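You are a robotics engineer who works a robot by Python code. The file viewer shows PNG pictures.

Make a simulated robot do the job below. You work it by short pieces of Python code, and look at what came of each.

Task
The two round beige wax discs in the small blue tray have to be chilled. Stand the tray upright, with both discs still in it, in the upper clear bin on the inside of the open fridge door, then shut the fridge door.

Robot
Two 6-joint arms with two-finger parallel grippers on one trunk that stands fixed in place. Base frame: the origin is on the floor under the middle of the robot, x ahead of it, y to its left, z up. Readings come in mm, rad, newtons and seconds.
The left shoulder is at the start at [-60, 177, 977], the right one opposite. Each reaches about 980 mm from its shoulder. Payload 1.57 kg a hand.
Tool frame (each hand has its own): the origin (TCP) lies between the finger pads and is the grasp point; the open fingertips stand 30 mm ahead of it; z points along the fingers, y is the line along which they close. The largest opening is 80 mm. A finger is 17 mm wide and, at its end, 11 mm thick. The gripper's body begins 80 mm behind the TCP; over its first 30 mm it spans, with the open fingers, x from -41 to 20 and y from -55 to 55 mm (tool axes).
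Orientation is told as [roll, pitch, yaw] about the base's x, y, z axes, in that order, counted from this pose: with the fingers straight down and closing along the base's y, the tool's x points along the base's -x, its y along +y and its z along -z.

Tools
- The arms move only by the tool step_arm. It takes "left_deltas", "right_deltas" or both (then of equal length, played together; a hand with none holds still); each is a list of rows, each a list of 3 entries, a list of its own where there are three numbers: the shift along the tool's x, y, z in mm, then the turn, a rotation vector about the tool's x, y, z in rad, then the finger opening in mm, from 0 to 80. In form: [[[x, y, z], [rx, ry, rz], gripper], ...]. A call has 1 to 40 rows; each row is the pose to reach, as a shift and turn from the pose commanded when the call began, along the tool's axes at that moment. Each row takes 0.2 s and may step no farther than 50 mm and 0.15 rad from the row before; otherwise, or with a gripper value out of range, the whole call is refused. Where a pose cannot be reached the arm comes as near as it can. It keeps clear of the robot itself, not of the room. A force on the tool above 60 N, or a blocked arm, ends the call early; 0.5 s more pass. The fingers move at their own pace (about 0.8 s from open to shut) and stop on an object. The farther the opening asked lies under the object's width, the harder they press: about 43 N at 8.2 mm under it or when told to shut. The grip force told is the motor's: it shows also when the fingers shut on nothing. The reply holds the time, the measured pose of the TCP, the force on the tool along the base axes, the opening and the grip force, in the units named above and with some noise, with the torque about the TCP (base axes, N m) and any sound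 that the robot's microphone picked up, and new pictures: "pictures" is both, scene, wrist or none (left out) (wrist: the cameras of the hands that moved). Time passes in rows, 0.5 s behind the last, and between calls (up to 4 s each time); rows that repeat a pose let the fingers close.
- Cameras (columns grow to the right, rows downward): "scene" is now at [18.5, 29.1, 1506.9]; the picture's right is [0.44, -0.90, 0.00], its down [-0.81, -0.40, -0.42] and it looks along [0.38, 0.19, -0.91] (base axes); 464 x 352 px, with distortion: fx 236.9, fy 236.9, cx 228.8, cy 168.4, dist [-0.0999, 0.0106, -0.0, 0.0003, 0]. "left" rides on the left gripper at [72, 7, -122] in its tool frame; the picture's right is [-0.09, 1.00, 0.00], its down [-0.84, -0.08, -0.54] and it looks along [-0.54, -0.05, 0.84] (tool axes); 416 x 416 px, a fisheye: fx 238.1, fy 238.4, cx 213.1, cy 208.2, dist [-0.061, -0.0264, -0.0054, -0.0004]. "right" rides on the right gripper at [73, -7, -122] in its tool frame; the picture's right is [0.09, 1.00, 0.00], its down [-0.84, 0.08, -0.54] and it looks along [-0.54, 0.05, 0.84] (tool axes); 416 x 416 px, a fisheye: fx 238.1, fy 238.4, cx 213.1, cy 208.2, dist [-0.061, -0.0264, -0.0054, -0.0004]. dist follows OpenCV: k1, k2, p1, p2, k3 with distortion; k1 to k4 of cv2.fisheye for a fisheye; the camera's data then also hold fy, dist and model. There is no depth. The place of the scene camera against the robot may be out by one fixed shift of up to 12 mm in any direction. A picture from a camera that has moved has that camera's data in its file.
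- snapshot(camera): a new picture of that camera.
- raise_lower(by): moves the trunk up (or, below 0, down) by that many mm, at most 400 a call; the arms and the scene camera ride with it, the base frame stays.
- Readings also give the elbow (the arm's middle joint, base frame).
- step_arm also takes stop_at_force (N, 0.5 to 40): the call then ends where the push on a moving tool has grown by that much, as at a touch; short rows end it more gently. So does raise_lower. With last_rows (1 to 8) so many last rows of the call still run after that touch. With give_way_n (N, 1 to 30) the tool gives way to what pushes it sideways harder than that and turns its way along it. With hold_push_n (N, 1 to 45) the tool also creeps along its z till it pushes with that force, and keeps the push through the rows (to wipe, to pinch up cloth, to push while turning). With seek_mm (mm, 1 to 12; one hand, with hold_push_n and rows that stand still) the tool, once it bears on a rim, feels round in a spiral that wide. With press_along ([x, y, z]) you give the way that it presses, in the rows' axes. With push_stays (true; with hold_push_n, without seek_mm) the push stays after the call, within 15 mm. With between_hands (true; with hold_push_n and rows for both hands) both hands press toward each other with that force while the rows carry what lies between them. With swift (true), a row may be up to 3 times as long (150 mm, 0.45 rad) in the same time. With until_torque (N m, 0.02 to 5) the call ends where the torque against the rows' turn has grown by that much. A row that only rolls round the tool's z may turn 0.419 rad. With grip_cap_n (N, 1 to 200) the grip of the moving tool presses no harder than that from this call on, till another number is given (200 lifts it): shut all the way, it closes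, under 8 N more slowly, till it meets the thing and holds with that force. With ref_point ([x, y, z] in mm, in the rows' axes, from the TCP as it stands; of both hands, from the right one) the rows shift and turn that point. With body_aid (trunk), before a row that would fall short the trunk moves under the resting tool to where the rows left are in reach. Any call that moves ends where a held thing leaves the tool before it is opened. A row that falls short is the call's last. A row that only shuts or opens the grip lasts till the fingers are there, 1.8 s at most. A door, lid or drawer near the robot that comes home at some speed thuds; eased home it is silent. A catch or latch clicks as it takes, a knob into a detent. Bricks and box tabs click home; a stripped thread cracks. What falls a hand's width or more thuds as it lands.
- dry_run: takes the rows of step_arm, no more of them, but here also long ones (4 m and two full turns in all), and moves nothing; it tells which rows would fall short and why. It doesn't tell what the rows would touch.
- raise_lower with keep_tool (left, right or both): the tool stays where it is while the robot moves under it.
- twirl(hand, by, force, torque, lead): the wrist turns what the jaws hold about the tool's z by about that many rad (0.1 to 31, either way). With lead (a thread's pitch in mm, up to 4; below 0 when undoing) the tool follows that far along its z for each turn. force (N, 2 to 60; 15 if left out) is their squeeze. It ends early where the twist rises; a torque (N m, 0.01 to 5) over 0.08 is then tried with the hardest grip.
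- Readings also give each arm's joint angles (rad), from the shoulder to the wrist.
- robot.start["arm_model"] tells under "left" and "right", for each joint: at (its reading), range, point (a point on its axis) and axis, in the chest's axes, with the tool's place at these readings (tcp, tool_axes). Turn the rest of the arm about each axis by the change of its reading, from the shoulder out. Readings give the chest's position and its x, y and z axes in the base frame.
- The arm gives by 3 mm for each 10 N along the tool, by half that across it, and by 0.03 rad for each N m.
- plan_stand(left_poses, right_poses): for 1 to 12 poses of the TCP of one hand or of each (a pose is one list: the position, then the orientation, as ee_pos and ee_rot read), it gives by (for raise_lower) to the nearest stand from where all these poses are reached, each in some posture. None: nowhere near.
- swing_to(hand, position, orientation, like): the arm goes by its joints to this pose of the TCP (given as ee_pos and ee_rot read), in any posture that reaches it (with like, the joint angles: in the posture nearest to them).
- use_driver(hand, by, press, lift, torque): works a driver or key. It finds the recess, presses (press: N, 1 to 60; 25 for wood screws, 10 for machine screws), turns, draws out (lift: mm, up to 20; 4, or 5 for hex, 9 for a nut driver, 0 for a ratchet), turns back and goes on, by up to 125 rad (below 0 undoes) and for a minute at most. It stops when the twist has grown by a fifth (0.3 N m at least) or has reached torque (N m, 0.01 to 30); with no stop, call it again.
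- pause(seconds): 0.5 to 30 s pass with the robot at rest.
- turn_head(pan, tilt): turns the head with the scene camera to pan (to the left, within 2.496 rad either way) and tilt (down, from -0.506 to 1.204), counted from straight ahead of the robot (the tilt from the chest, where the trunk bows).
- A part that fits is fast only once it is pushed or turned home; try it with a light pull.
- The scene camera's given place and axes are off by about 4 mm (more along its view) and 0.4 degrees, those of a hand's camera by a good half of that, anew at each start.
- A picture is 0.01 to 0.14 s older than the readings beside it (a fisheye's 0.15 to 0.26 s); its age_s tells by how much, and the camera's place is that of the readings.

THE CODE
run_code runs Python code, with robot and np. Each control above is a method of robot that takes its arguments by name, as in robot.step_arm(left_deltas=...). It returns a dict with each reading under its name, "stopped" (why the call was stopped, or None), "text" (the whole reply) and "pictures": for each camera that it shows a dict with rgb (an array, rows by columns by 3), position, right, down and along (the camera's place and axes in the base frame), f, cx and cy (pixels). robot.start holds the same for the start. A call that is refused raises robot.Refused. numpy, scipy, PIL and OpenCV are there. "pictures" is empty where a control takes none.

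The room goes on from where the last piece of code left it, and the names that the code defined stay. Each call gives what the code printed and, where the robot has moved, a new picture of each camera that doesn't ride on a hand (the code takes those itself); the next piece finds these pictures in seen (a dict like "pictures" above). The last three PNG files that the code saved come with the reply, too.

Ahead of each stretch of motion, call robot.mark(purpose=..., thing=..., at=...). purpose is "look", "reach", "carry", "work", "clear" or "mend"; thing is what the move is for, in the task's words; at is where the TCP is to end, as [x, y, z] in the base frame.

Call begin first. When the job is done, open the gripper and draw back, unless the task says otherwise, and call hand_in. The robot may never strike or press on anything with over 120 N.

Request:
begin()

```text
The code runs in /workdir/runs/start0.
clock: 0.0
left_ee_pos: [399.6, 242.6, 1086.4]
left_ee_rot: [0.0, 0.001, -0.001]
left_wrist_force: [0.5, 0.6, -0.3]
left_wrist_torque: [-0.02, -0.02, 0.02]
left_gripper_width: 79.8
left_finger_force: 0.1
left_joint angles: [0.161, -0.012, 0.0, 1.405, 0.024, 1.419, -0.162]
left_elbow: [-10.9, 175.6, 1313.2]
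right_ee_pos: [472.3, -97.1, 1137.3]
right_ee_rot: [0.0, -0.001, 0.001]
right_wrist_force: [0.2, -0.6, 0.4]
right_wrist_torque: [0.03, -0.01, 0.04]
right_gripper_width: 79.9
right_finger_force: 0.0
right_joint angles: [-0.169, 0.243, 0.0, 1.164, -0.026, 1.419, 0.171]
right_elbow: [71.9, -163.3, 1294.7]
trunk travel left (down, up): [-261.0, 67.0]
chest position: [-88.9, 0.6, 980.5]
chest axes: [[0.9882, -0.0002, -0.1533], [0.0002, 1.0, 0.0], [0.1533, 0.0, 0.9882]]
head pan, tilt: [0.457, 1.138]
at 0 s; pictures: scene
```

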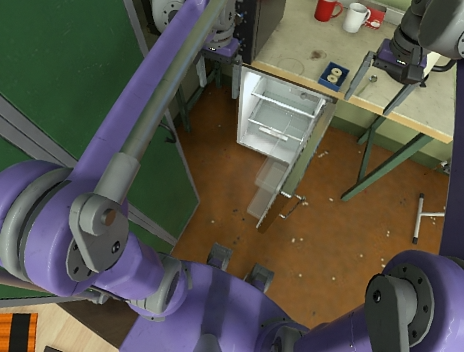

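```python
import numpy as np, cv2, json
from PIL import Image
print(robot.start.keys())
print({k:v for k,v in robot.start.items() if k not in ('pictures','text')})
p=robot.start['pictures']['scene']
print({k:v for k,v in p.items() if k!='rgb'})
def save(p,name,s=3,crop=None):
    im=Image.fromarray(np.asarray(p['rgb']).astype(np.uint8))
    if crop: im=im.crop(crop)
    im=im.resize((int(im.width*s),int(im.height*s)),Image.BICUBIC); im.save(name)
save(p,'s0.png',5,(190,0,430,250))
L=robot.snapshot(camera='left');R=robot.snapshot(camera='right')
print(L.keys())
save(L['pictures']['left'],'l0.png',2.5);save(R['pictures']['right'],'r0.png',2.5)
print({k:v for k,v in L['pictures']['left'].items() if k!='rgb'})
print({k:v for k,v in R['pictures']['right'].items() if k!='rgb'})
```

```text
dict_keys(['stopped', 'text', 'clock', 'left_ee_pos', 'left_ee_rot', 'left_wrist_force', 'left_wrist_torque', 'left_gripper_width', 'left_finger_force', 'left_joint angles', 'left_elbow', 'right_ee_pos', 'right_ee_rot', 'right_wrist_force', 'right_wrist_torque', 'right_gripper_width', 'right_finger_force', 'right_joint angles', 'right_elbow', 'trunk travel left (down, up)', 'chest position', 'chest axes', 'head pan, tilt', 'pictures', 'arm_model'])
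{'stopped': None, 'clock': 0.0, 'left_ee_pos': [399.6, 242.6, 1086.4], 'left_ee_rot': [0.0, 0.001, -0.001], 'left_wrist_force': [0.5, 0.6, -0.3], 'left_wrist_torque': [-0.02, -0.02, 0.02], 'left_gripper_width': 79.8, 'left_finger_force': 0.1, 'left_joint angles': [0.161, -0.012, 0.0, 1.405, 0.024, 1.419, -0.162], 'left_elbow': [-10.9, 175.6, 1313.2], 'right_ee_pos': [472.3, -97.1, 1137.3], 'right_ee_rot': [0.0, -0.001, 0.001], 'right_wrist_force': [0.2, -0.6, 0.4], 'right_wrist_torque': [0.03, -0.01, 0.04], 'right_gripper_width': 79.9, 'right_finger_force': 0.0, 'right_joint angles': [-0.169, 0.243, 0.0, 1.164, -0.026, 1.419, 0.171], 'right_elbow': [71.9, -163.3, 1294.7], 'trunk travel left (down, up)': [-261.0, 67.0], 'chest position': [-88.9, 0.6, 980.5], 'chest axes': [[0.9882, -0.0002, -0.1533], [0.0002, 1.0, 0.0], [0.1533, 0.0, 0.9882]], 'head pan, tilt': [0.457, 1.138], 'arm_model': {'left': {'at': [0.16092, -0.01169, 0.0, 1.40412, 0.02478, 1.41878, -0.16301], 'range': [[-2.25147, 2.25147], [-0.90757, 1.46608], [0.0, 0.0], [0.48869, 2.9147], [-2.86234, 2.86234], [-2.00713, 2.00713], [-3.00197, 3.00197]], 'point': [[30.0, 176.6, -161.9], [30.0, 176.6, 0.0], [28.8, 176.4, 103.0], [26.0, 175.9, 343.2], [334.4, 226.0, 395.7], [433.1, 242.0, 395.7], [443.1, 242.0, 331.5]], 'axis': [[0.0, 0.0, 1.0], [0.0, 0.0, 0.0], [0.0, 0.0, 0.0], [0.0, 0.0, 0.0], [-0.9871, -0.1603, 0.0], [-0.1602, 0.9868, -0.0248], [-0.1533, 0.0, 0.9882]], 'slides': [False, False, False, False, False, False, False], 'tcp': [466.9, 242.0, 178.3], 'tool_axes': [[-0.9882, 0.0002, -0.1533], [0.0002, 1.0, 0.0], [0.1533, 0.0, -0.9882]]}, 'right': {'at': [-0.16895, 0.24278, 0.0, 1.16379, -0.02618, 1.41878, 0.17104], 'range': [[-2.25147, 2.25147], [-0.90757, 1.46608], [0.0, 0.0], [0.48869, 2.9147], [-2.86234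, 2.86234], [-2.00713, 2.00713], [-3.00197, 3.00197]], 'point': [[30.0, -176.6, -161.9], [30.0, -176.6, 0.0], [54.4, -172.4, 99.9], [111.3, -162.7, 333.1], [398.1, -113.8, 458.5], [496.7, -97.0, 458.5], [506.7, -97.0, 394.3]], 'axis': [[0.0, 0.0, -1.0], [0.0, 0.0, 0.0], [0.0, 0.0, 0.0], [0.0, 0.0, 0.0], [0.9858, 0.1681, 0.0], [-0.168, 0.9854, -0.0262], [0.1537, 0.0, -0.9881]], 'slides': [False, False, False, False, False, False, False], 'tcp': [530.5, -97.0, 241.1], 'tool_axes': [[-0.9881, 0.0001, -0.1537], [0.0001, 1.0, 0.0], [0.1537, 0.0, -0.9881]]}}}
{'position': array([  18.5,   29.1, 1506.9]), 'right': array([ 0.4411, -0.8974,  0.    ]), 'down': array([-0.8144, -0.4003, -0.4201]), 'along': array([ 0.377 ,  0.1853, -0.9075]), 'f': 236.9, 'cx': 228.8, 'cy': 168.4, 'fy': 236.9, 'dist': array([-0.0999,  0.0106, -0.    ,  0.0003,  0.    ]), 'model': 'radial', 'age_s': 0.029}
dict_keys(['stopped', 'text', 'taken', 'pictures'])
{'position': array([ 326.4,  247.3, 1206.9]), 'right': array([ 9.140e-02,  9.958e-01, -2.000e-04]), 'down': array([ 0.8374, -0.0768,  0.5412]), 'along': array([ 0.5389, -0.0496, -0.8409]), 'f': 238.1, 'cx': 213.1, 'cy': 208.2, 'fy': 238.4, 'dist': array([-0.061 , -0.0264, -0.0054, -0.0004]), 'model': 'fisheye', 'age_s': 0.2}
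{'position': array([ 398.9, -103. , 1259.6]), 'right': array([-9.210e-02,  9.958e-01, -2.000e-04]), 'down': array([0.8368, 0.0774, 0.5419]), 'along': array([ 0.5396,  0.0498, -0.8405]), 'f': 238.1, 'cx': 213.1, 'cy': 208.2, 'fy': 238.4, 'dist': array([-0.061 , -0.0264, -0.0054, -0.0004]), 'model': 'fisheye', 'age_s': 0.234}
at 0 s; pictures: s0.png, l0.png, r0.png
```

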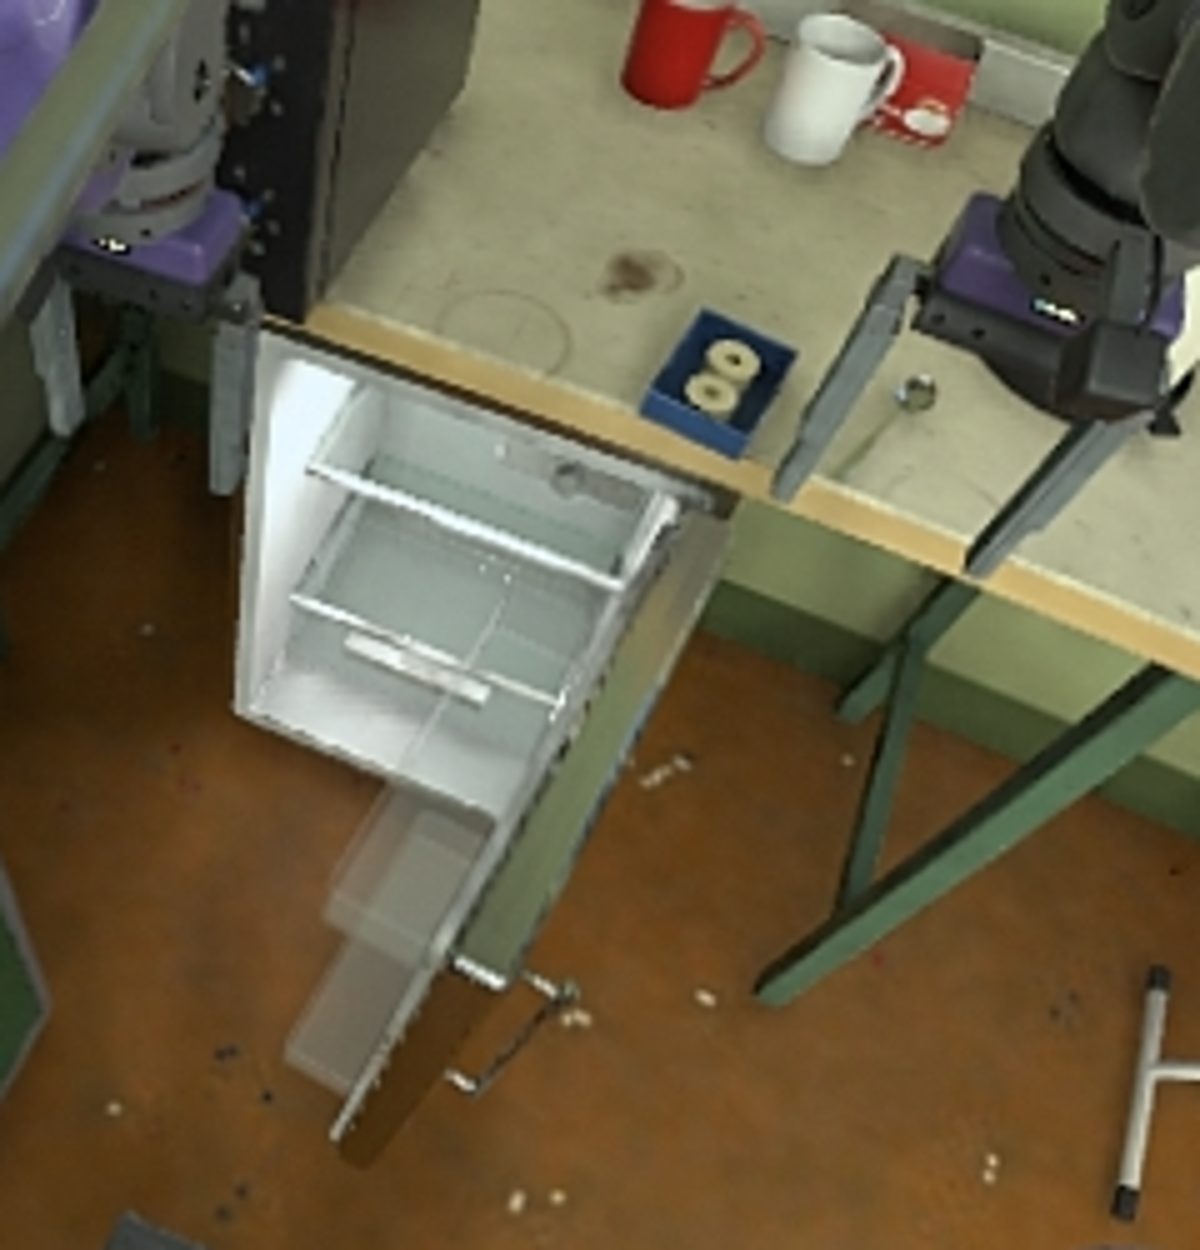

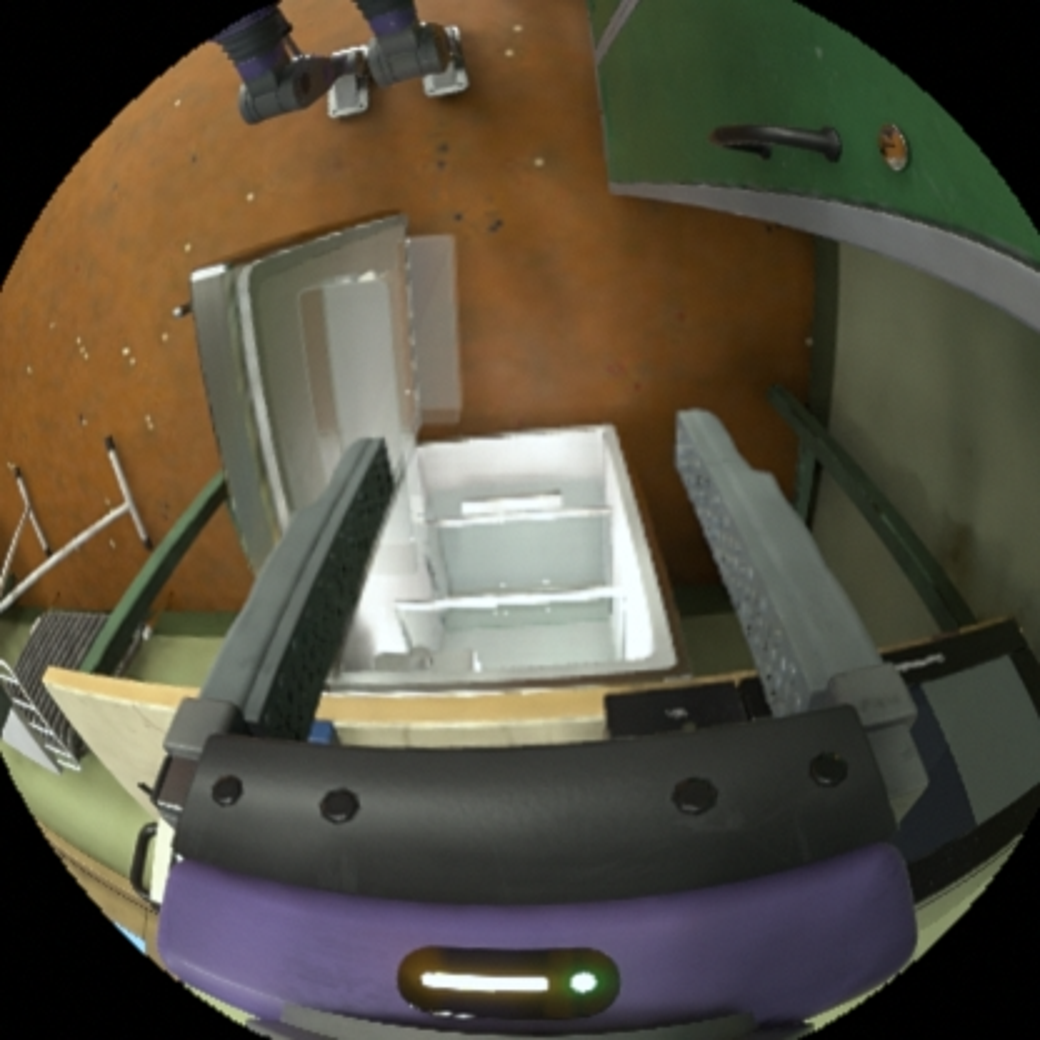

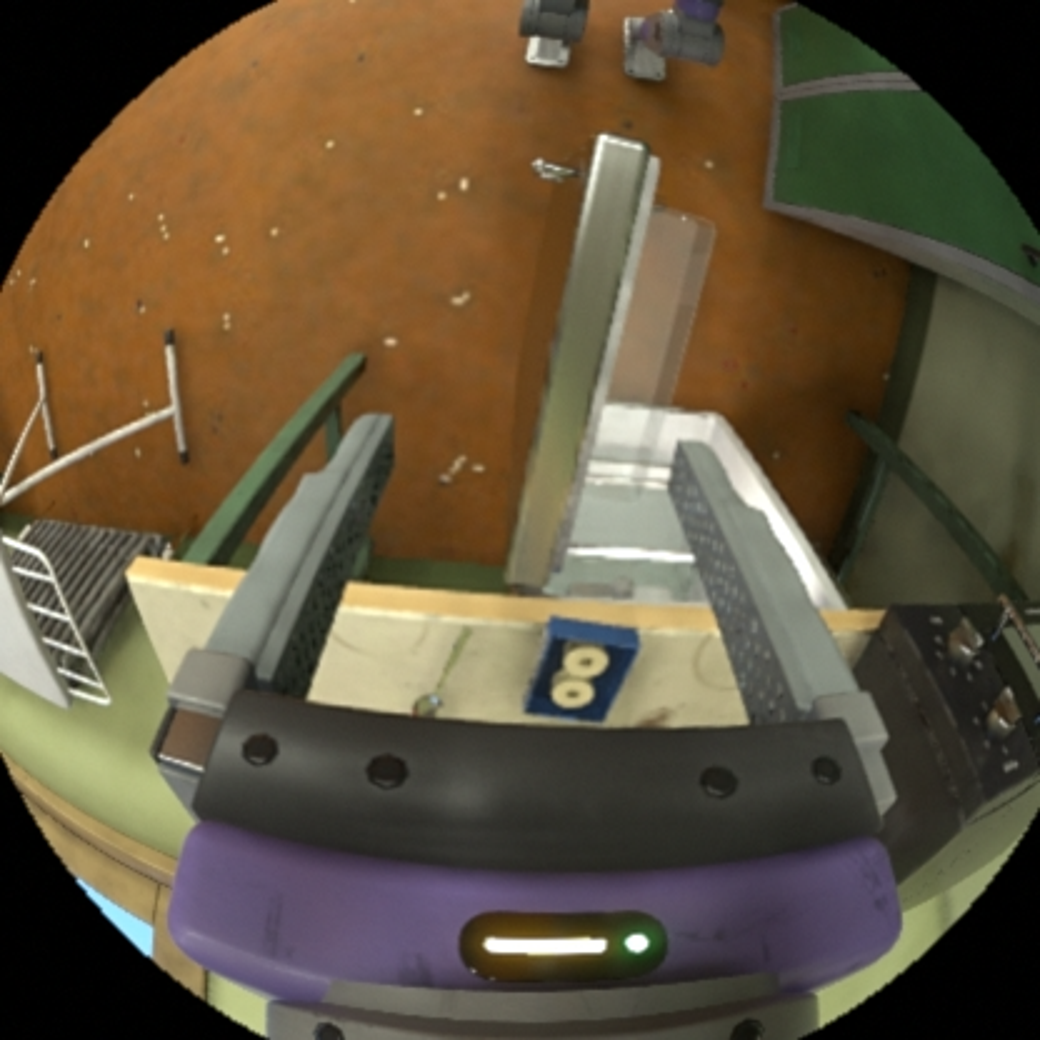

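```python
from scipy.spatial.transform import Rotation as Rot
from PIL import ImageDraw
def K(p): return np.array([[p['f'],0,p['cx']],[0,p.get('fy',p['f']),p['cy']],[0,0,1.]])
def Rm(p): return np.array([p['right'],p['down'],p['along']],float)
def ray(p,uv):
    pt=np.array(uv,float).reshape(1,1,2)
    if p['model']=='fisheye':
        x=(uv[0]-p['cx'])/p['f']; y=(uv[1]-p['cy'])/p['fy']; td=np.hypot(x,y); k=p['dist']; th=td
        for _ in range(50):
            g=th*(1+k[0]*th**2+k[1]*th**4+k[2]*th**6+k[3]*th**8)-td
            dg=1+3*k[0]*th**2+5*k[1]*th**4+7*k[2]*th**6+9*k[3]*th**8
            th-=g/dg
        d=np.array([np.sin(th)*x/td,np.sin(th)*y/td,np.cos(th)])
    else:
        n=cv2.undistortPointsIter(pt,K(p),np.array(p['dist'],float),None,None,(3,100,1e-9)).ravel()
        d=np.array([n[0],n[1],1.])
    d=Rm(p).T@d
    return np.array(p['position'],float),d/np.linalg.norm(d)
def proj(p,X):
    X=np.atleast_2d(np.array(X,float)); c=(X-p['position'])@Rm(p).T
    if p['model']=='fisheye':
        r=np.hypot(c[:,0],c[:,1])+1e-12; th=np.arctan2(r,c[:,2]);k=p['dist']
        td=th*(1+k[0]*th**2+k[1]*th**4+k[2]*th**6+k[3]*th**8)
        return np.c_[p['cx']+p['f']*td*c[:,0]/r,p['cy']+p['fy']*td*c[:,1]/r]
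    uv,_=cv2.projectPoints(c,np.zeros(3),np.zeros(3),K(p),np.array(p['dist'],float))
    return uv.reshape(-1,2)
def tri(*obs):
    A=np.zeros((3,3));b=np.zeros(3);rs=[ray(p,uv) for p,uv in obs]
    for o,d in rs:
        M=np.eye(3)-np.outer(d,d);A+=M;b+=M@o
    X=np.linalg.solve(A,b)
    return X.round(1),[round(float(np.linalg.norm(np.cross(X-o,d))),1) for o,d in rs]
def onz(p,uv,z):
    o,d=ray(p,uv); return (o+d*(z-o[2])/d[2]).round(1)
def avg(cam,n=6):
    ps=[robot.snapshot(camera=cam)['pictures'][cam] for _ in range(n)]
    p=dict(ps[-1]); p['rgb']=np.mean([np.asarray(q['rgb'],float) for q in ps],0).round().astype(np.uint8)
    for k in ('position','right','down','along'): p[k]=np.mean([q[k] for q in ps],0)
    return p
def zoom(p,name,crop,s,pts=None,lines=None,grid=10,gamma=1.0):
    a=np.asarray(p['rgb']).astype(float)
    a=(255*(a/255)**gamma).astype(np.uint8)
    im=Image.fromarray(a).crop(crop); im=im.resize((int(im.width*s),int(im.height*s)),Image.BICUBIC)
    d=ImageDraw.Draw(im)
    f=lambda u,v:((u-crop[0]+.5)*s,(v-crop[1]+.5)*s)
    for u in range((crop[0]//grid+1)*grid,crop[2],grid):
        x,_=f(u,0); d.line([x,0,x,8],fill='yellow'); d.text((x+2,8),str(u),fill='yellow')
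    for v in range((crop[1]//grid+1)*grid,crop[3],grid):
        _,y=f(0,v); d.line([0,y,8,y],fill='yellow'); d.text((10,y-5),str(v),fill='yellow')
    if pts is not None:
        for u,v in proj(p,pts):
            x,y=f(u,v); d.ellipse([x-3,y-3,x+3,y+3],outline='red')
    if lines is not None:
        for A,B in lines:
            q=proj(p,np.linspace(A,B,20)); d.line([f(u,v) for u,v in q],fill='red')
    im.save(name)
S0=avg('scene');L0=avg('left');R0=avg('right')
zoom(S0,'a.png',(300,45,370,115),14)
zoom(R0,'b.png',(195,225,275,305),12)
zoom(S0,'c.png',(235,140,325,240),11)
```

```text
at 0 s; pictures: a.png, b.png, c.png
```

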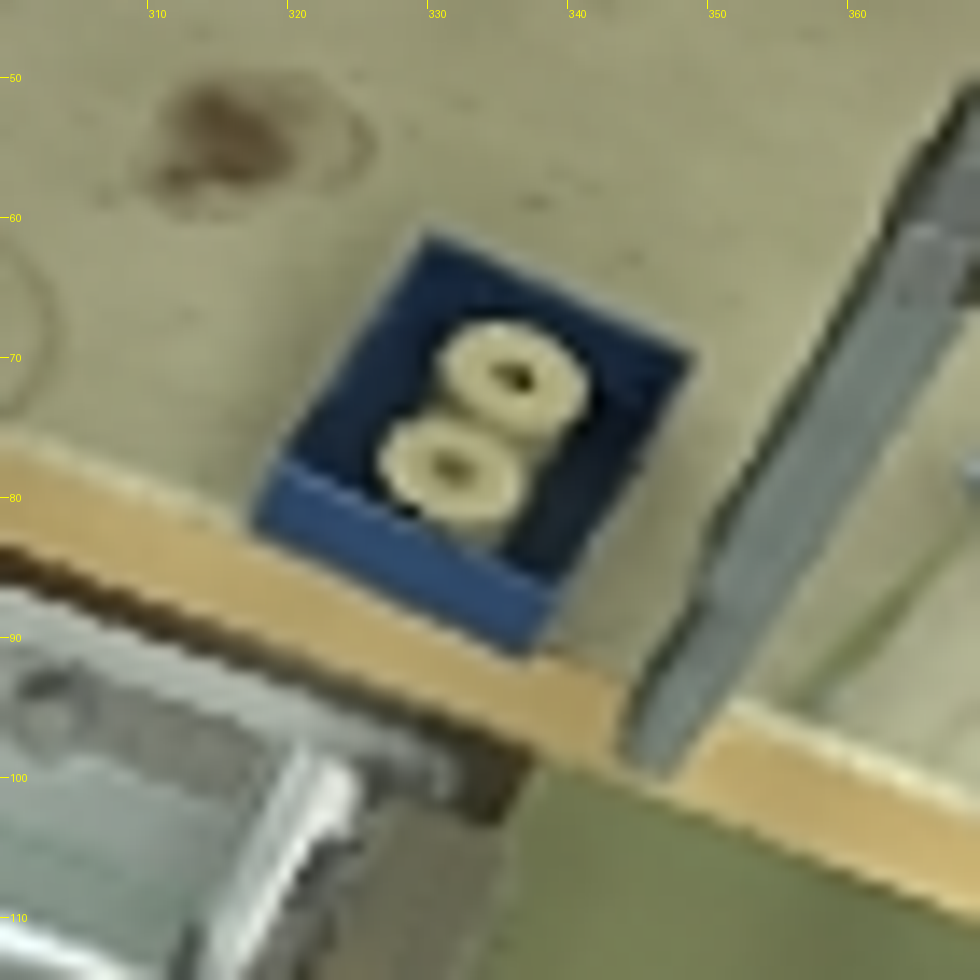

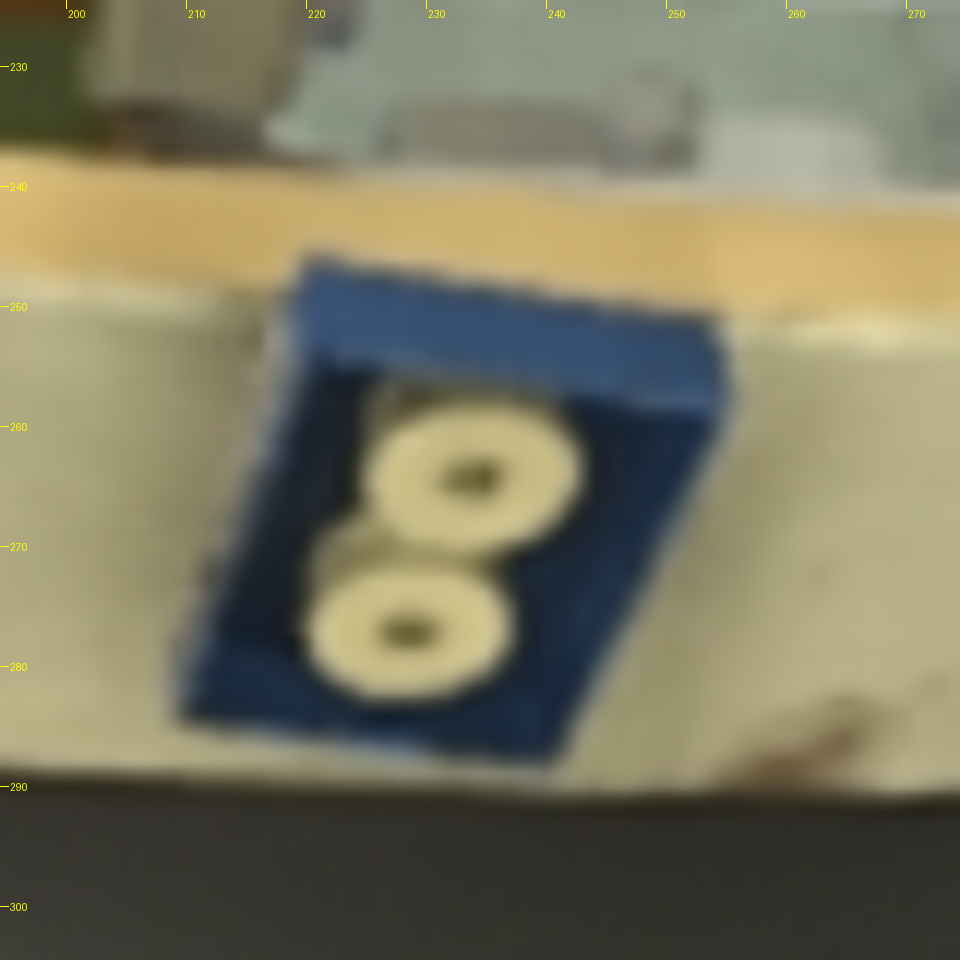

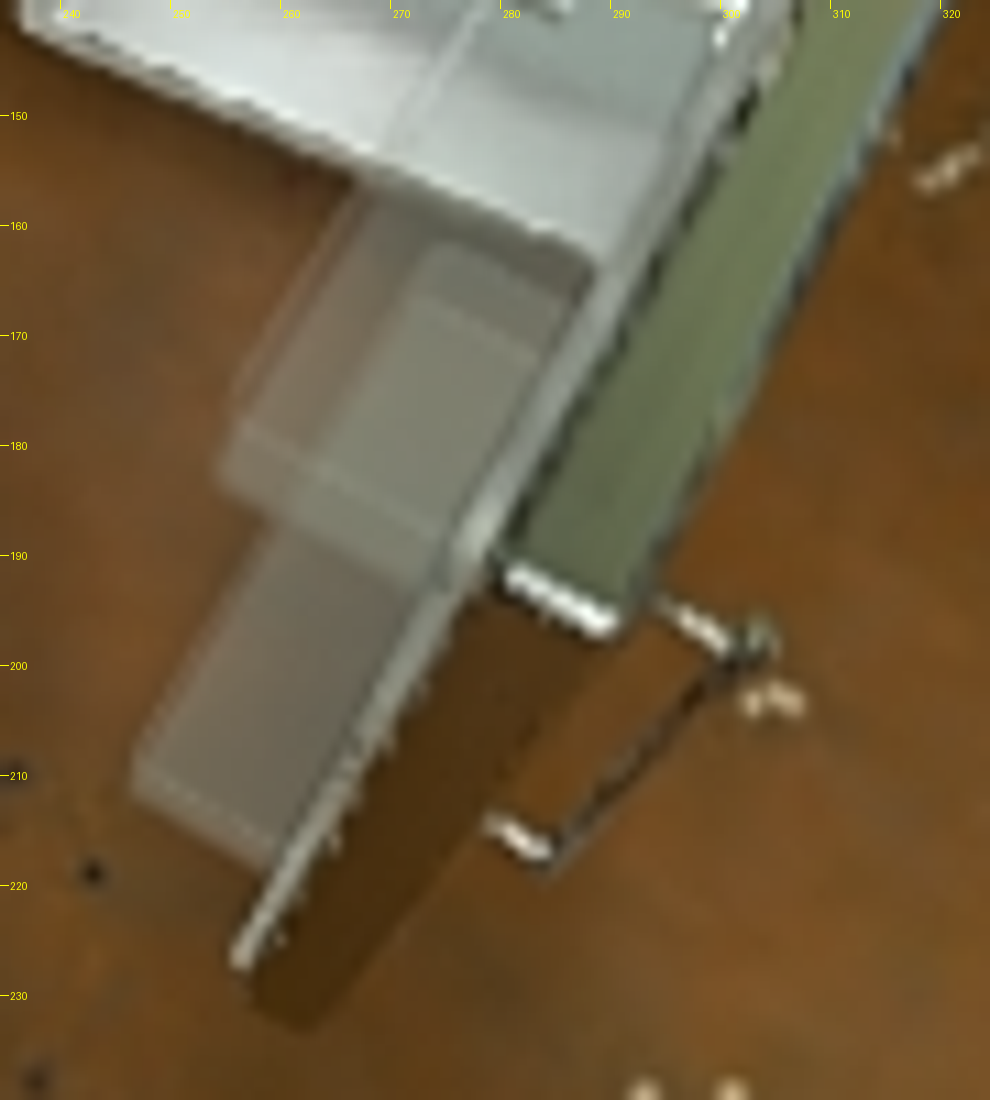

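```python
def px(crop,s): return lambda x,y:(crop[0]+x/s-.5,crop[1]+y/s-.5)
a=px((300,45),14); b=px((195,225),12)
for n,u,v in [('disc near',a(453,468),b(473,477)),('disc far',a(513,376),b(408,633)),
 ('top far left',a(428,228),b(560,772)),('top far right',a(700,354),b(172,724)),('top near right',a(560,600),b(292,360)),('top near left',a(277,460),b(738,412)),
 ('bot near left',a(247,523),b(720,318)),('bot near right',a(524,662),b(300,255))]:
    print(n,tri((S0,u),(R0,v)))
zoom(L0,'a.png',(65,75,195,205),8)
zoom(R0,'b.png',(200,45,300,185),8)
zoom(L0,'c.png',(85,160,285,310),6,gamma=1.8)
```

```text
disc near (array([785.9, -20.8, 878.8]), [4.7, 4.7])
disc far (array([828.4, -27.3, 880.9]), [6.0, 6.0])
top far left (array([855.7,   8.3, 894.9]), [5.6, 5.6])
top far right (array([856. , -72.2, 886.3]), [5.6, 5.6])
top near right (array([765.6, -58.6, 868.9]), [6.0, 6.0])
top near left (array([753.9,  23.1, 889.4]), [5.4, 5.4])
bot near left (array([755.8,  23.6, 863.4]), [4.3, 4.3])
bot near right (array([756.1, -57.6, 851.8]), [4.6, 4.6])
at 0 s; pictures: a.png, b.png, c.png
```

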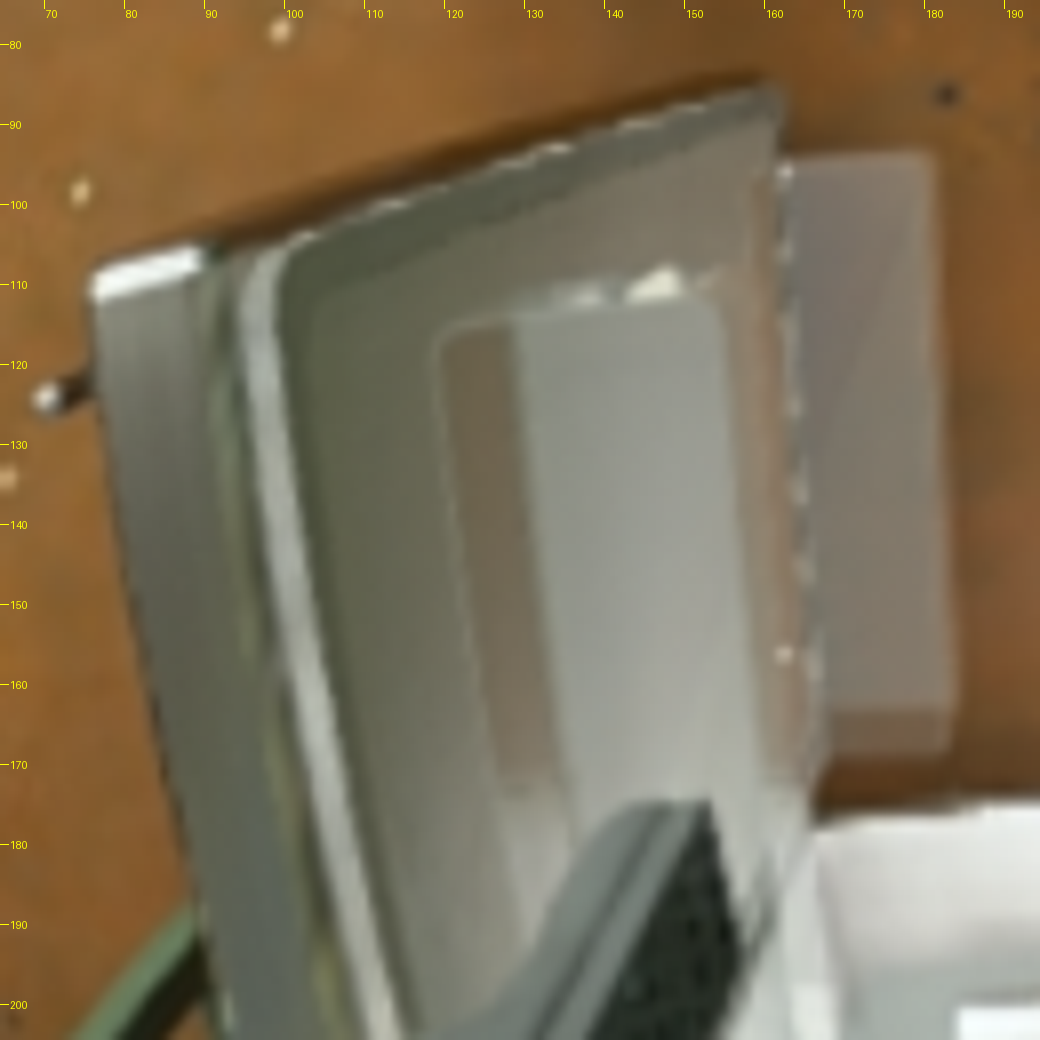

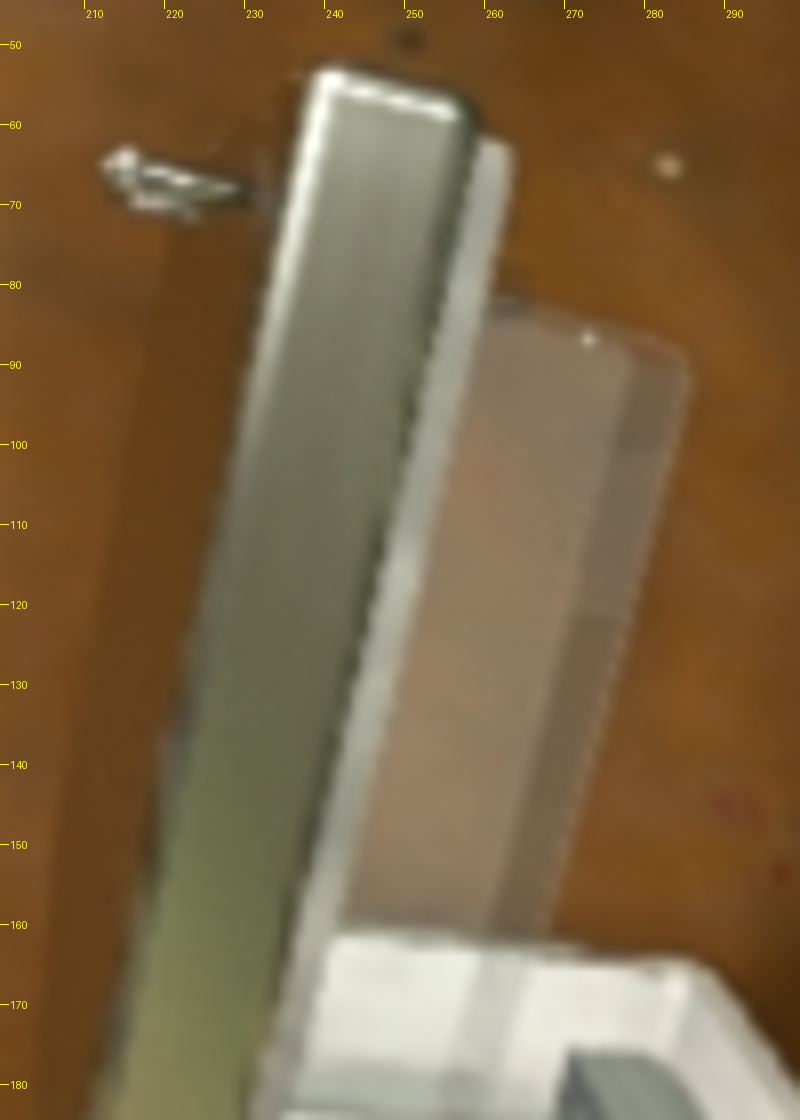

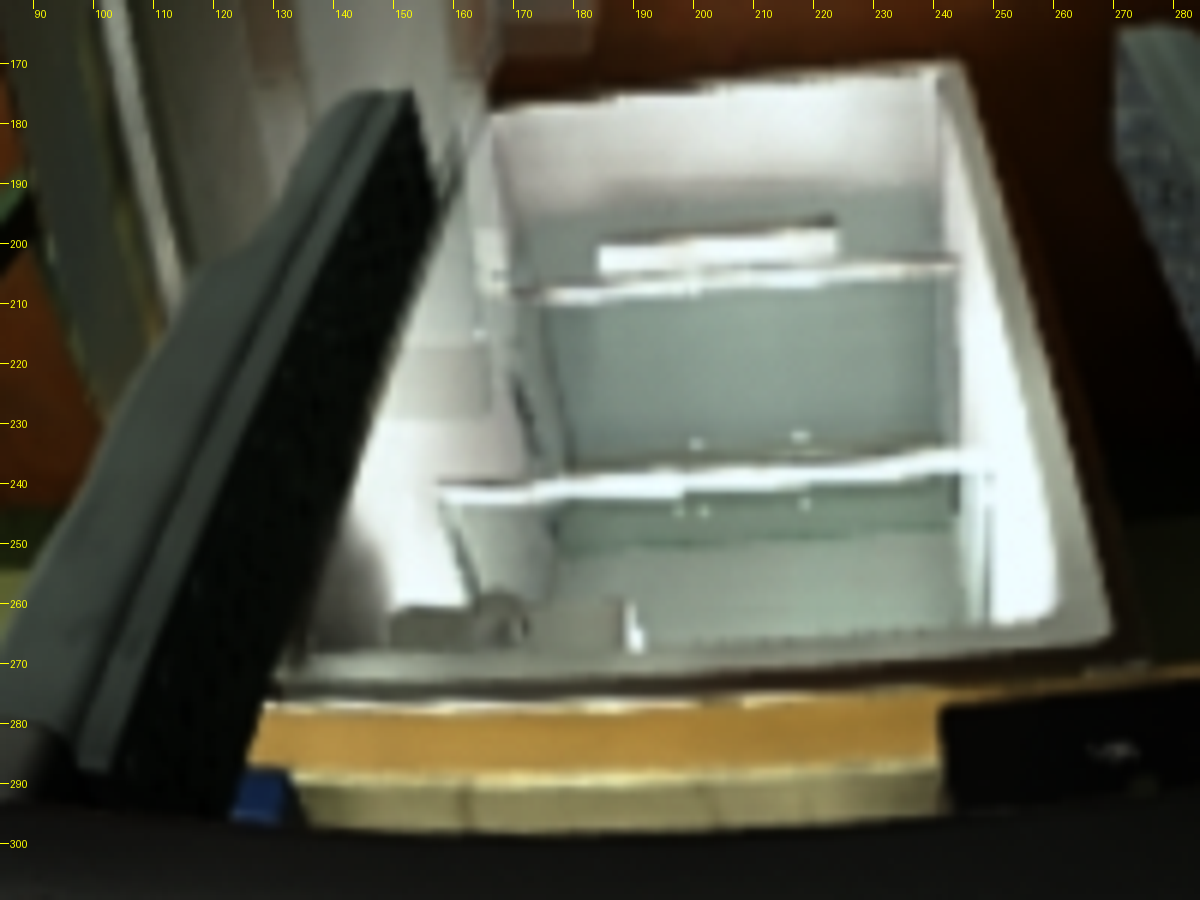

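```python
def ortho(p,z,xr,yr,res):
    xs=np.arange(xr[1],xr[0],-res); ys=np.arange(yr[1],yr[0],-res)
    Y,X=np.meshgrid(ys,xs); P=np.c_[X.ravel(),Y.ravel(),np.full(X.size,z)]
    uv=proj(p,P).astype(np.float32)
    return cv2.remap(np.asarray(p['rgb']).astype(np.uint8),uv[:,0].reshape(X.shape),uv[:,1].reshape(X.shape),cv2.INTER_CUBIC)
for n,p in (('a',S0),('b',L0),('c',R0)):
    Image.fromarray(ortho(p,0,(-100,1500),(-1100,900),2)).save(n+'.png')
```

```text
at 0 s; pictures: a.png, b.png, c.png
```

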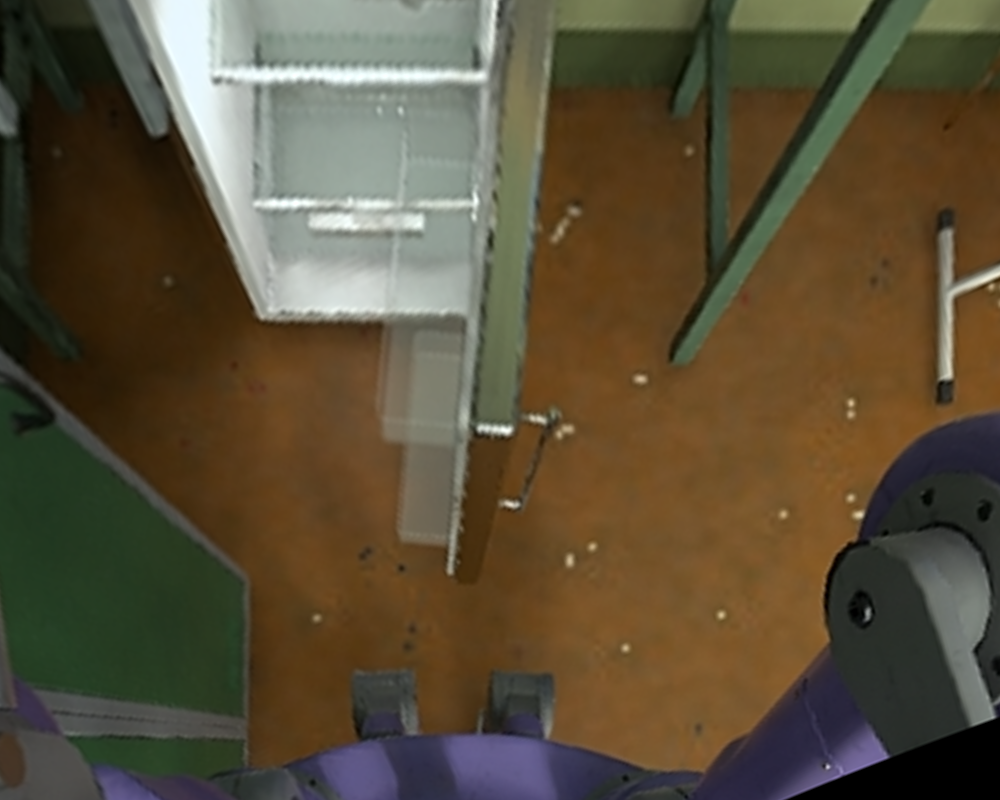

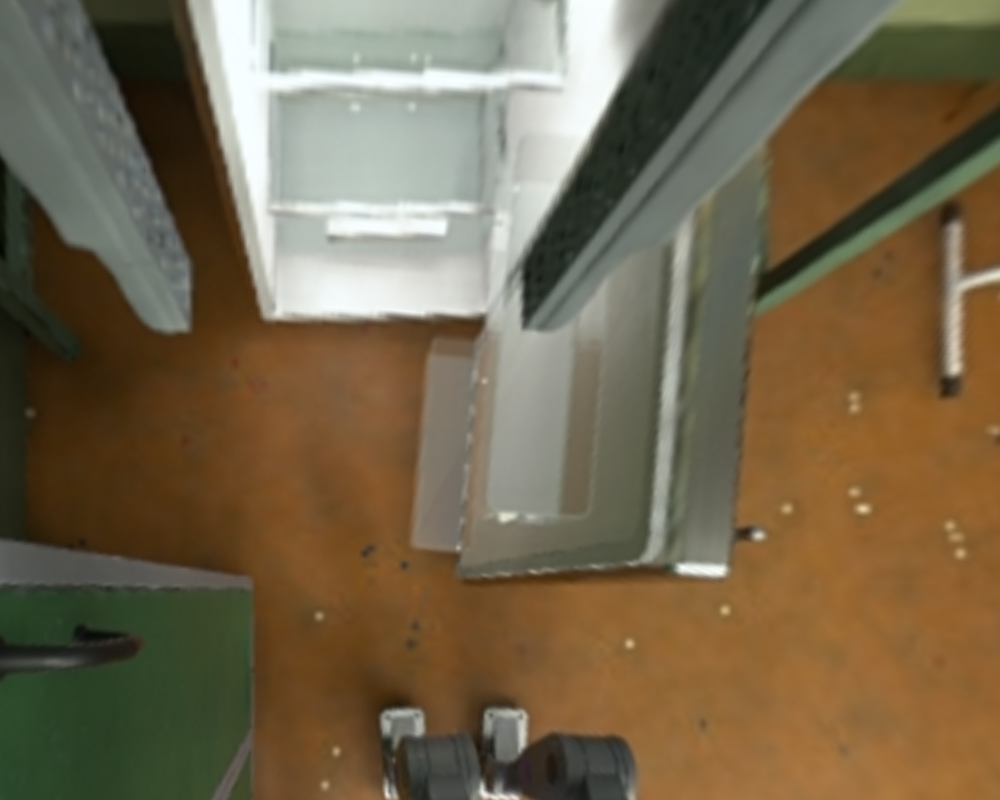

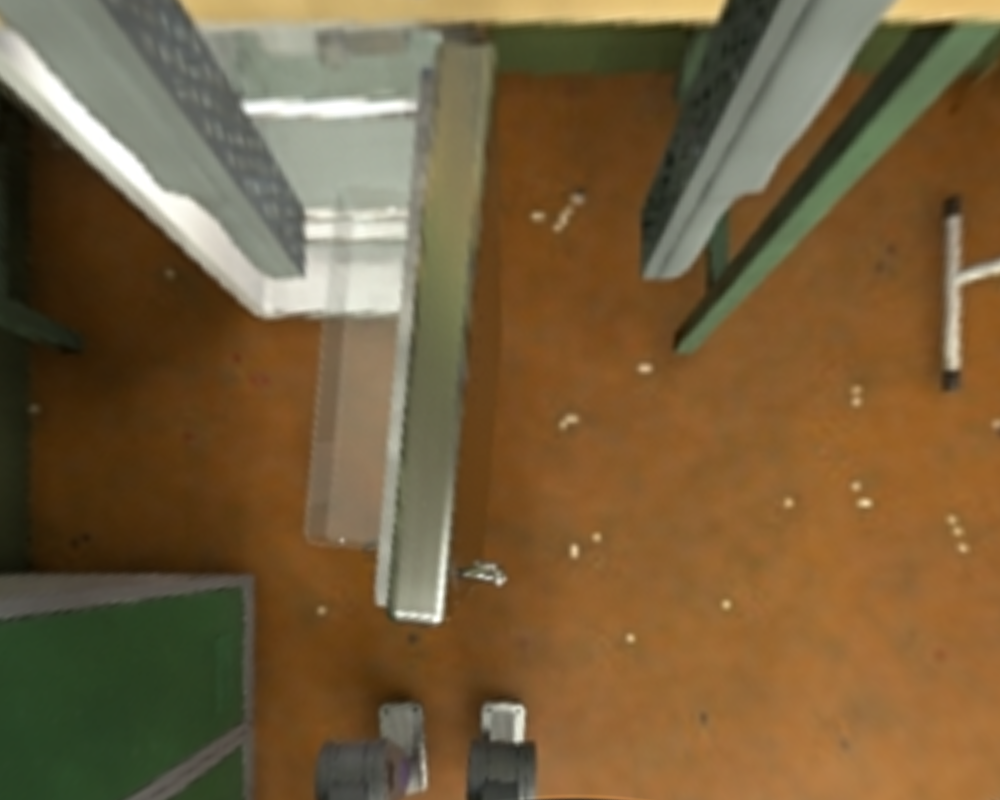

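```python
from scipy.optimize import least_squares
cams={'S':S0,'L':L0,'R':R0}
ort={k:ortho(p,0,(-100,1500),(-1100,900),2).astype(float) for k,p in cams.items()}
def cen(k,u,v,r=9):
    w=ort[k][v-r:v+r+1,u-r:u+r+1].sum(2); w=np.abs(w-np.median(w)); w=np.clip(w-0.35*w.max(),0,None)
    yy,xx=np.mgrid[-r:r+1,-r:r+1]; u2=u+(w*xx).sum()/w.sum(); v2=v+(w*yy).sum()/w.sum()
    return tuple(proj(cams[k],[1500-2*v2,900-2*u2,0])[0])
fl=[dict(S=(317,618),L=(319,616),R=(321,610)),dict(S=(626,648),L=(630,644),R=(631,638)),dict(S=(721,615),L=(725,610),R=(726,605)),
dict(S=(784,514),L=(787,509),R=(789,503)),dict(S=(851,498),L=(854,492),R=(856,486)),dict(S=(851,408),L=(854,403),R=(857,396)),
dict(S=(640,379),R=(645,368)),dict(S=(592,547),R=(597,537)),dict(S=(570,560),R=(574,551)),dict(S=(168,282),R=(170,273)),dict(S=(402,568),L=(404,565)),
dict(L=(30,413),R=(34,409)),dict(L=(961,553),R=(963,548)),dict(S=(698,728),L=(703,724),R=(704,718))]
floor=[{k:cen(k,*uv) for k,uv in f.items()} for f in fl]
c=px((235,140),11); la=px((65,75),8); rb=px((200,45),8); lc=px((85,160),6); s5=px((190,0),5); f25=px((0,0),2.5)
pts={'disc near':dict(S=a(453,468),R=b(473,477)),'disc far':dict(S=a(513,376),R=b(408,633)),
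'tray bot near left':dict(S=a(247,523),R=b(720,318),L=lc(284,768)),
'door top mid free':dict(S=c(560,600),L=la(146,274),R=rb(390,94)),
'handle top':dict(S=c(756,640),L=la(46,397),R=rb(122,162)),
'fridge bot left':dict(S=s5(236,712),L=lc(960,62),R=rb(700,962)),
'fridge top left':dict(S=s5(260,330),L=lc(1112,634)),
'bench right corner top':dict(L=f25(43,680),R=f25(127,572)),
'shelf1 left':dict(S=s5(308,466),L=lc(992,460)),
'handle bar left':dict(S=s5(347,641),L=lc(838,238)),
}
def adj(p,x):
    q=dict(p); Rr=Rot.from_rotvec(x[3:6]).as_matrix()
    q['position']=np.array(p['position'])+x[:3]
    for k in ('right','down','along'): q[k]=Rr@np.array(p[k])
    return q
names=list(pts)
X0=[tri(*[(cams[k],uv) for k,uv in pts[n].items()])[0] for n in names]
F0=[onz(cams[list(f)[0]],f[list(f)[0]],0)[:2] for f in floor]
def unpack(x): return {k:adj(cams[k],x[6*i:6*i+6]) for i,k in enumerate('SLR')}
def res(x):
    C=unpack(x); r=[]
    r+=list(x[0:3]/7)+list(x[3:6]/0.005)+list(x[6:9]/2)+list(x[9:12]/0.003)+list(x[12:15]/2)+list(x[15:18]/0.003)
    F=x[18:18+2*len(floor)].reshape(-1,2); X=x[18+2*len(floor):].reshape(-1,3)
    for f,P in zip(floor,F):
        for k,uv in f.items(): r+=list((proj(C[k],[P[0],P[1],1])[0]-uv)/0.25)
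    for n,P in zip(names,X):
        for k,uv in pts[n].items(): r+=list((proj(C[k],P)[0]-uv)/0.6)
    return np.array(r)
x0=np.r_[np.zeros(18),np.ravel(F0),np.ravel(X0)]
sol=least_squares(res,x0,x_scale='jac',loss='soft_l1')
print(sol.cost,sol.x[:18].round(4).reshape(3,6))
C=unpack(sol.x);S1,L1,R1=C['S'],C['L'],C['R']
for n in names: print(n,tri(*[(C[k],uv) for k,uv in pts[n].items()]))
for n,u,v in [('top far left',a(428,228),b(560,772)),('top far right',a(700,354),b(172,724)),('top near right',a(560,600),b(292,360)),('top near left',a(277,460),b(738,412)),('bot near right',a(524,662),b(300,255))]:
    print(n,tri((S1,u),(R1,v)))
```

```text
9.402565995790848 [[ 8.1244e+00 -4.9441e+00  2.6710e+00 -1.4000e-03 -1.4000e-03  4.8000e-03]
 [ 8.4650e-01  3.2110e-01 -1.2286e+00 -7.0000e-04 -2.6000e-03 -2.0000e-04]
 [-1.5246e+00  1.2600e-02  9.7050e-01  2.6000e-03  4.1000e-03 -6.0000e-04]]
disc near (array([765.1, -22.9, 901.8]), [0.1, 0.1])
disc far (array([809.5, -28.8, 900.6]), [1.0, 1.0])
tray bot near left (array([737.6,  19.6, 884.8]), [0.8, 0.7, 1.4])
door top mid free (array([341.8, -33.9, 752.3]), [0.6, 0.2, 0.6])
handle top (array([370. , -99.6, 720.8]), [1.0, 0.4, 0.7])
fridge bot left (array([843.2, 364.9,  51. ]), [2.6, 2.6, 4.9])
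fridge top left (array([864.5, 372.2, 716.7]), [0.2, 0.2])
bench right corner top (array([ 740.3, -492.2,  878.5]), [0.8, 0.8])
shelf1 left (array([963.6, 341.7, 451.7]), [0.8, 0.8])
handle bar left (array([928.7, 246.4, 198.8]), [0.1, 0.1])
top far left (array([842.1,   6.2, 909.2]), [0.5, 0.5])
top far right (array([835.3, -71.9, 906.4]), [0.3, 0.3])
top near right (array([740.1, -59.1, 897.7]), [1.6, 1.6])
top near left (array([737.4,  19.4, 909.3]), [0.9, 0.9])
bot near right (array([729.3, -58.1, 883.4]), [0.5, 0.5])
at 0 s; pictures: none, as the robot has not moved
```

```python
print('bin top near left',tri((S1,c(238,420)),(R1,rb(695,350)),(L1,la(722,295))))
print('bin bot near left',tri((S1,c(215,478)),(R1,rb(637,350)),(L1,la(778,290))))
print('lower bin top/bot near left',tri((S1,c(128,790)),(L1,la(935,150))))
print('gasket top corner',tri((S1,c(455,545)),(R1,rb(516,145)),(L1,la(280,250))))
def enh(p,name,crop,s,**kw):
    q=dict(p); a_=np.asarray(p['rgb']).astype(np.float32)
    bl=cv2.GaussianBlur(a_,(0,0),4); q['rgb']=np.clip(128+(bl-128)*0.5+(a_-bl)*5,0,255).astype(np.uint8)
    zoom(q,name,crop,s,**kw)
for P,cn in ((S1,'scene'),(L1,'left'),(R1,'right')): P['rgb']=avg(cn,12)['rgb']
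enh(S1,'a.png',(240,90,340,225),8)
enh(L1,'b.png',(95,85,195,245),7)
enh(R1,'c.png',(200,65,300,245),6)
```

```text
bin top near left (array([402.6,  93.1, 632.1]), [5.9, 2.9, 3.4])
bin bot near left (array([410.2,  94.9, 557. ]), [4.0, 3.8, 4.3])
lower bin top/bot near left (array([404.4,  92. ,  90.6]), [1.1, 1.1])
gasket top corner (array([348.9,   2.8, 739.6]), [1.7, 1.4, 0.9])
at 0 s; pictures: a.png, b.png, c.png
```

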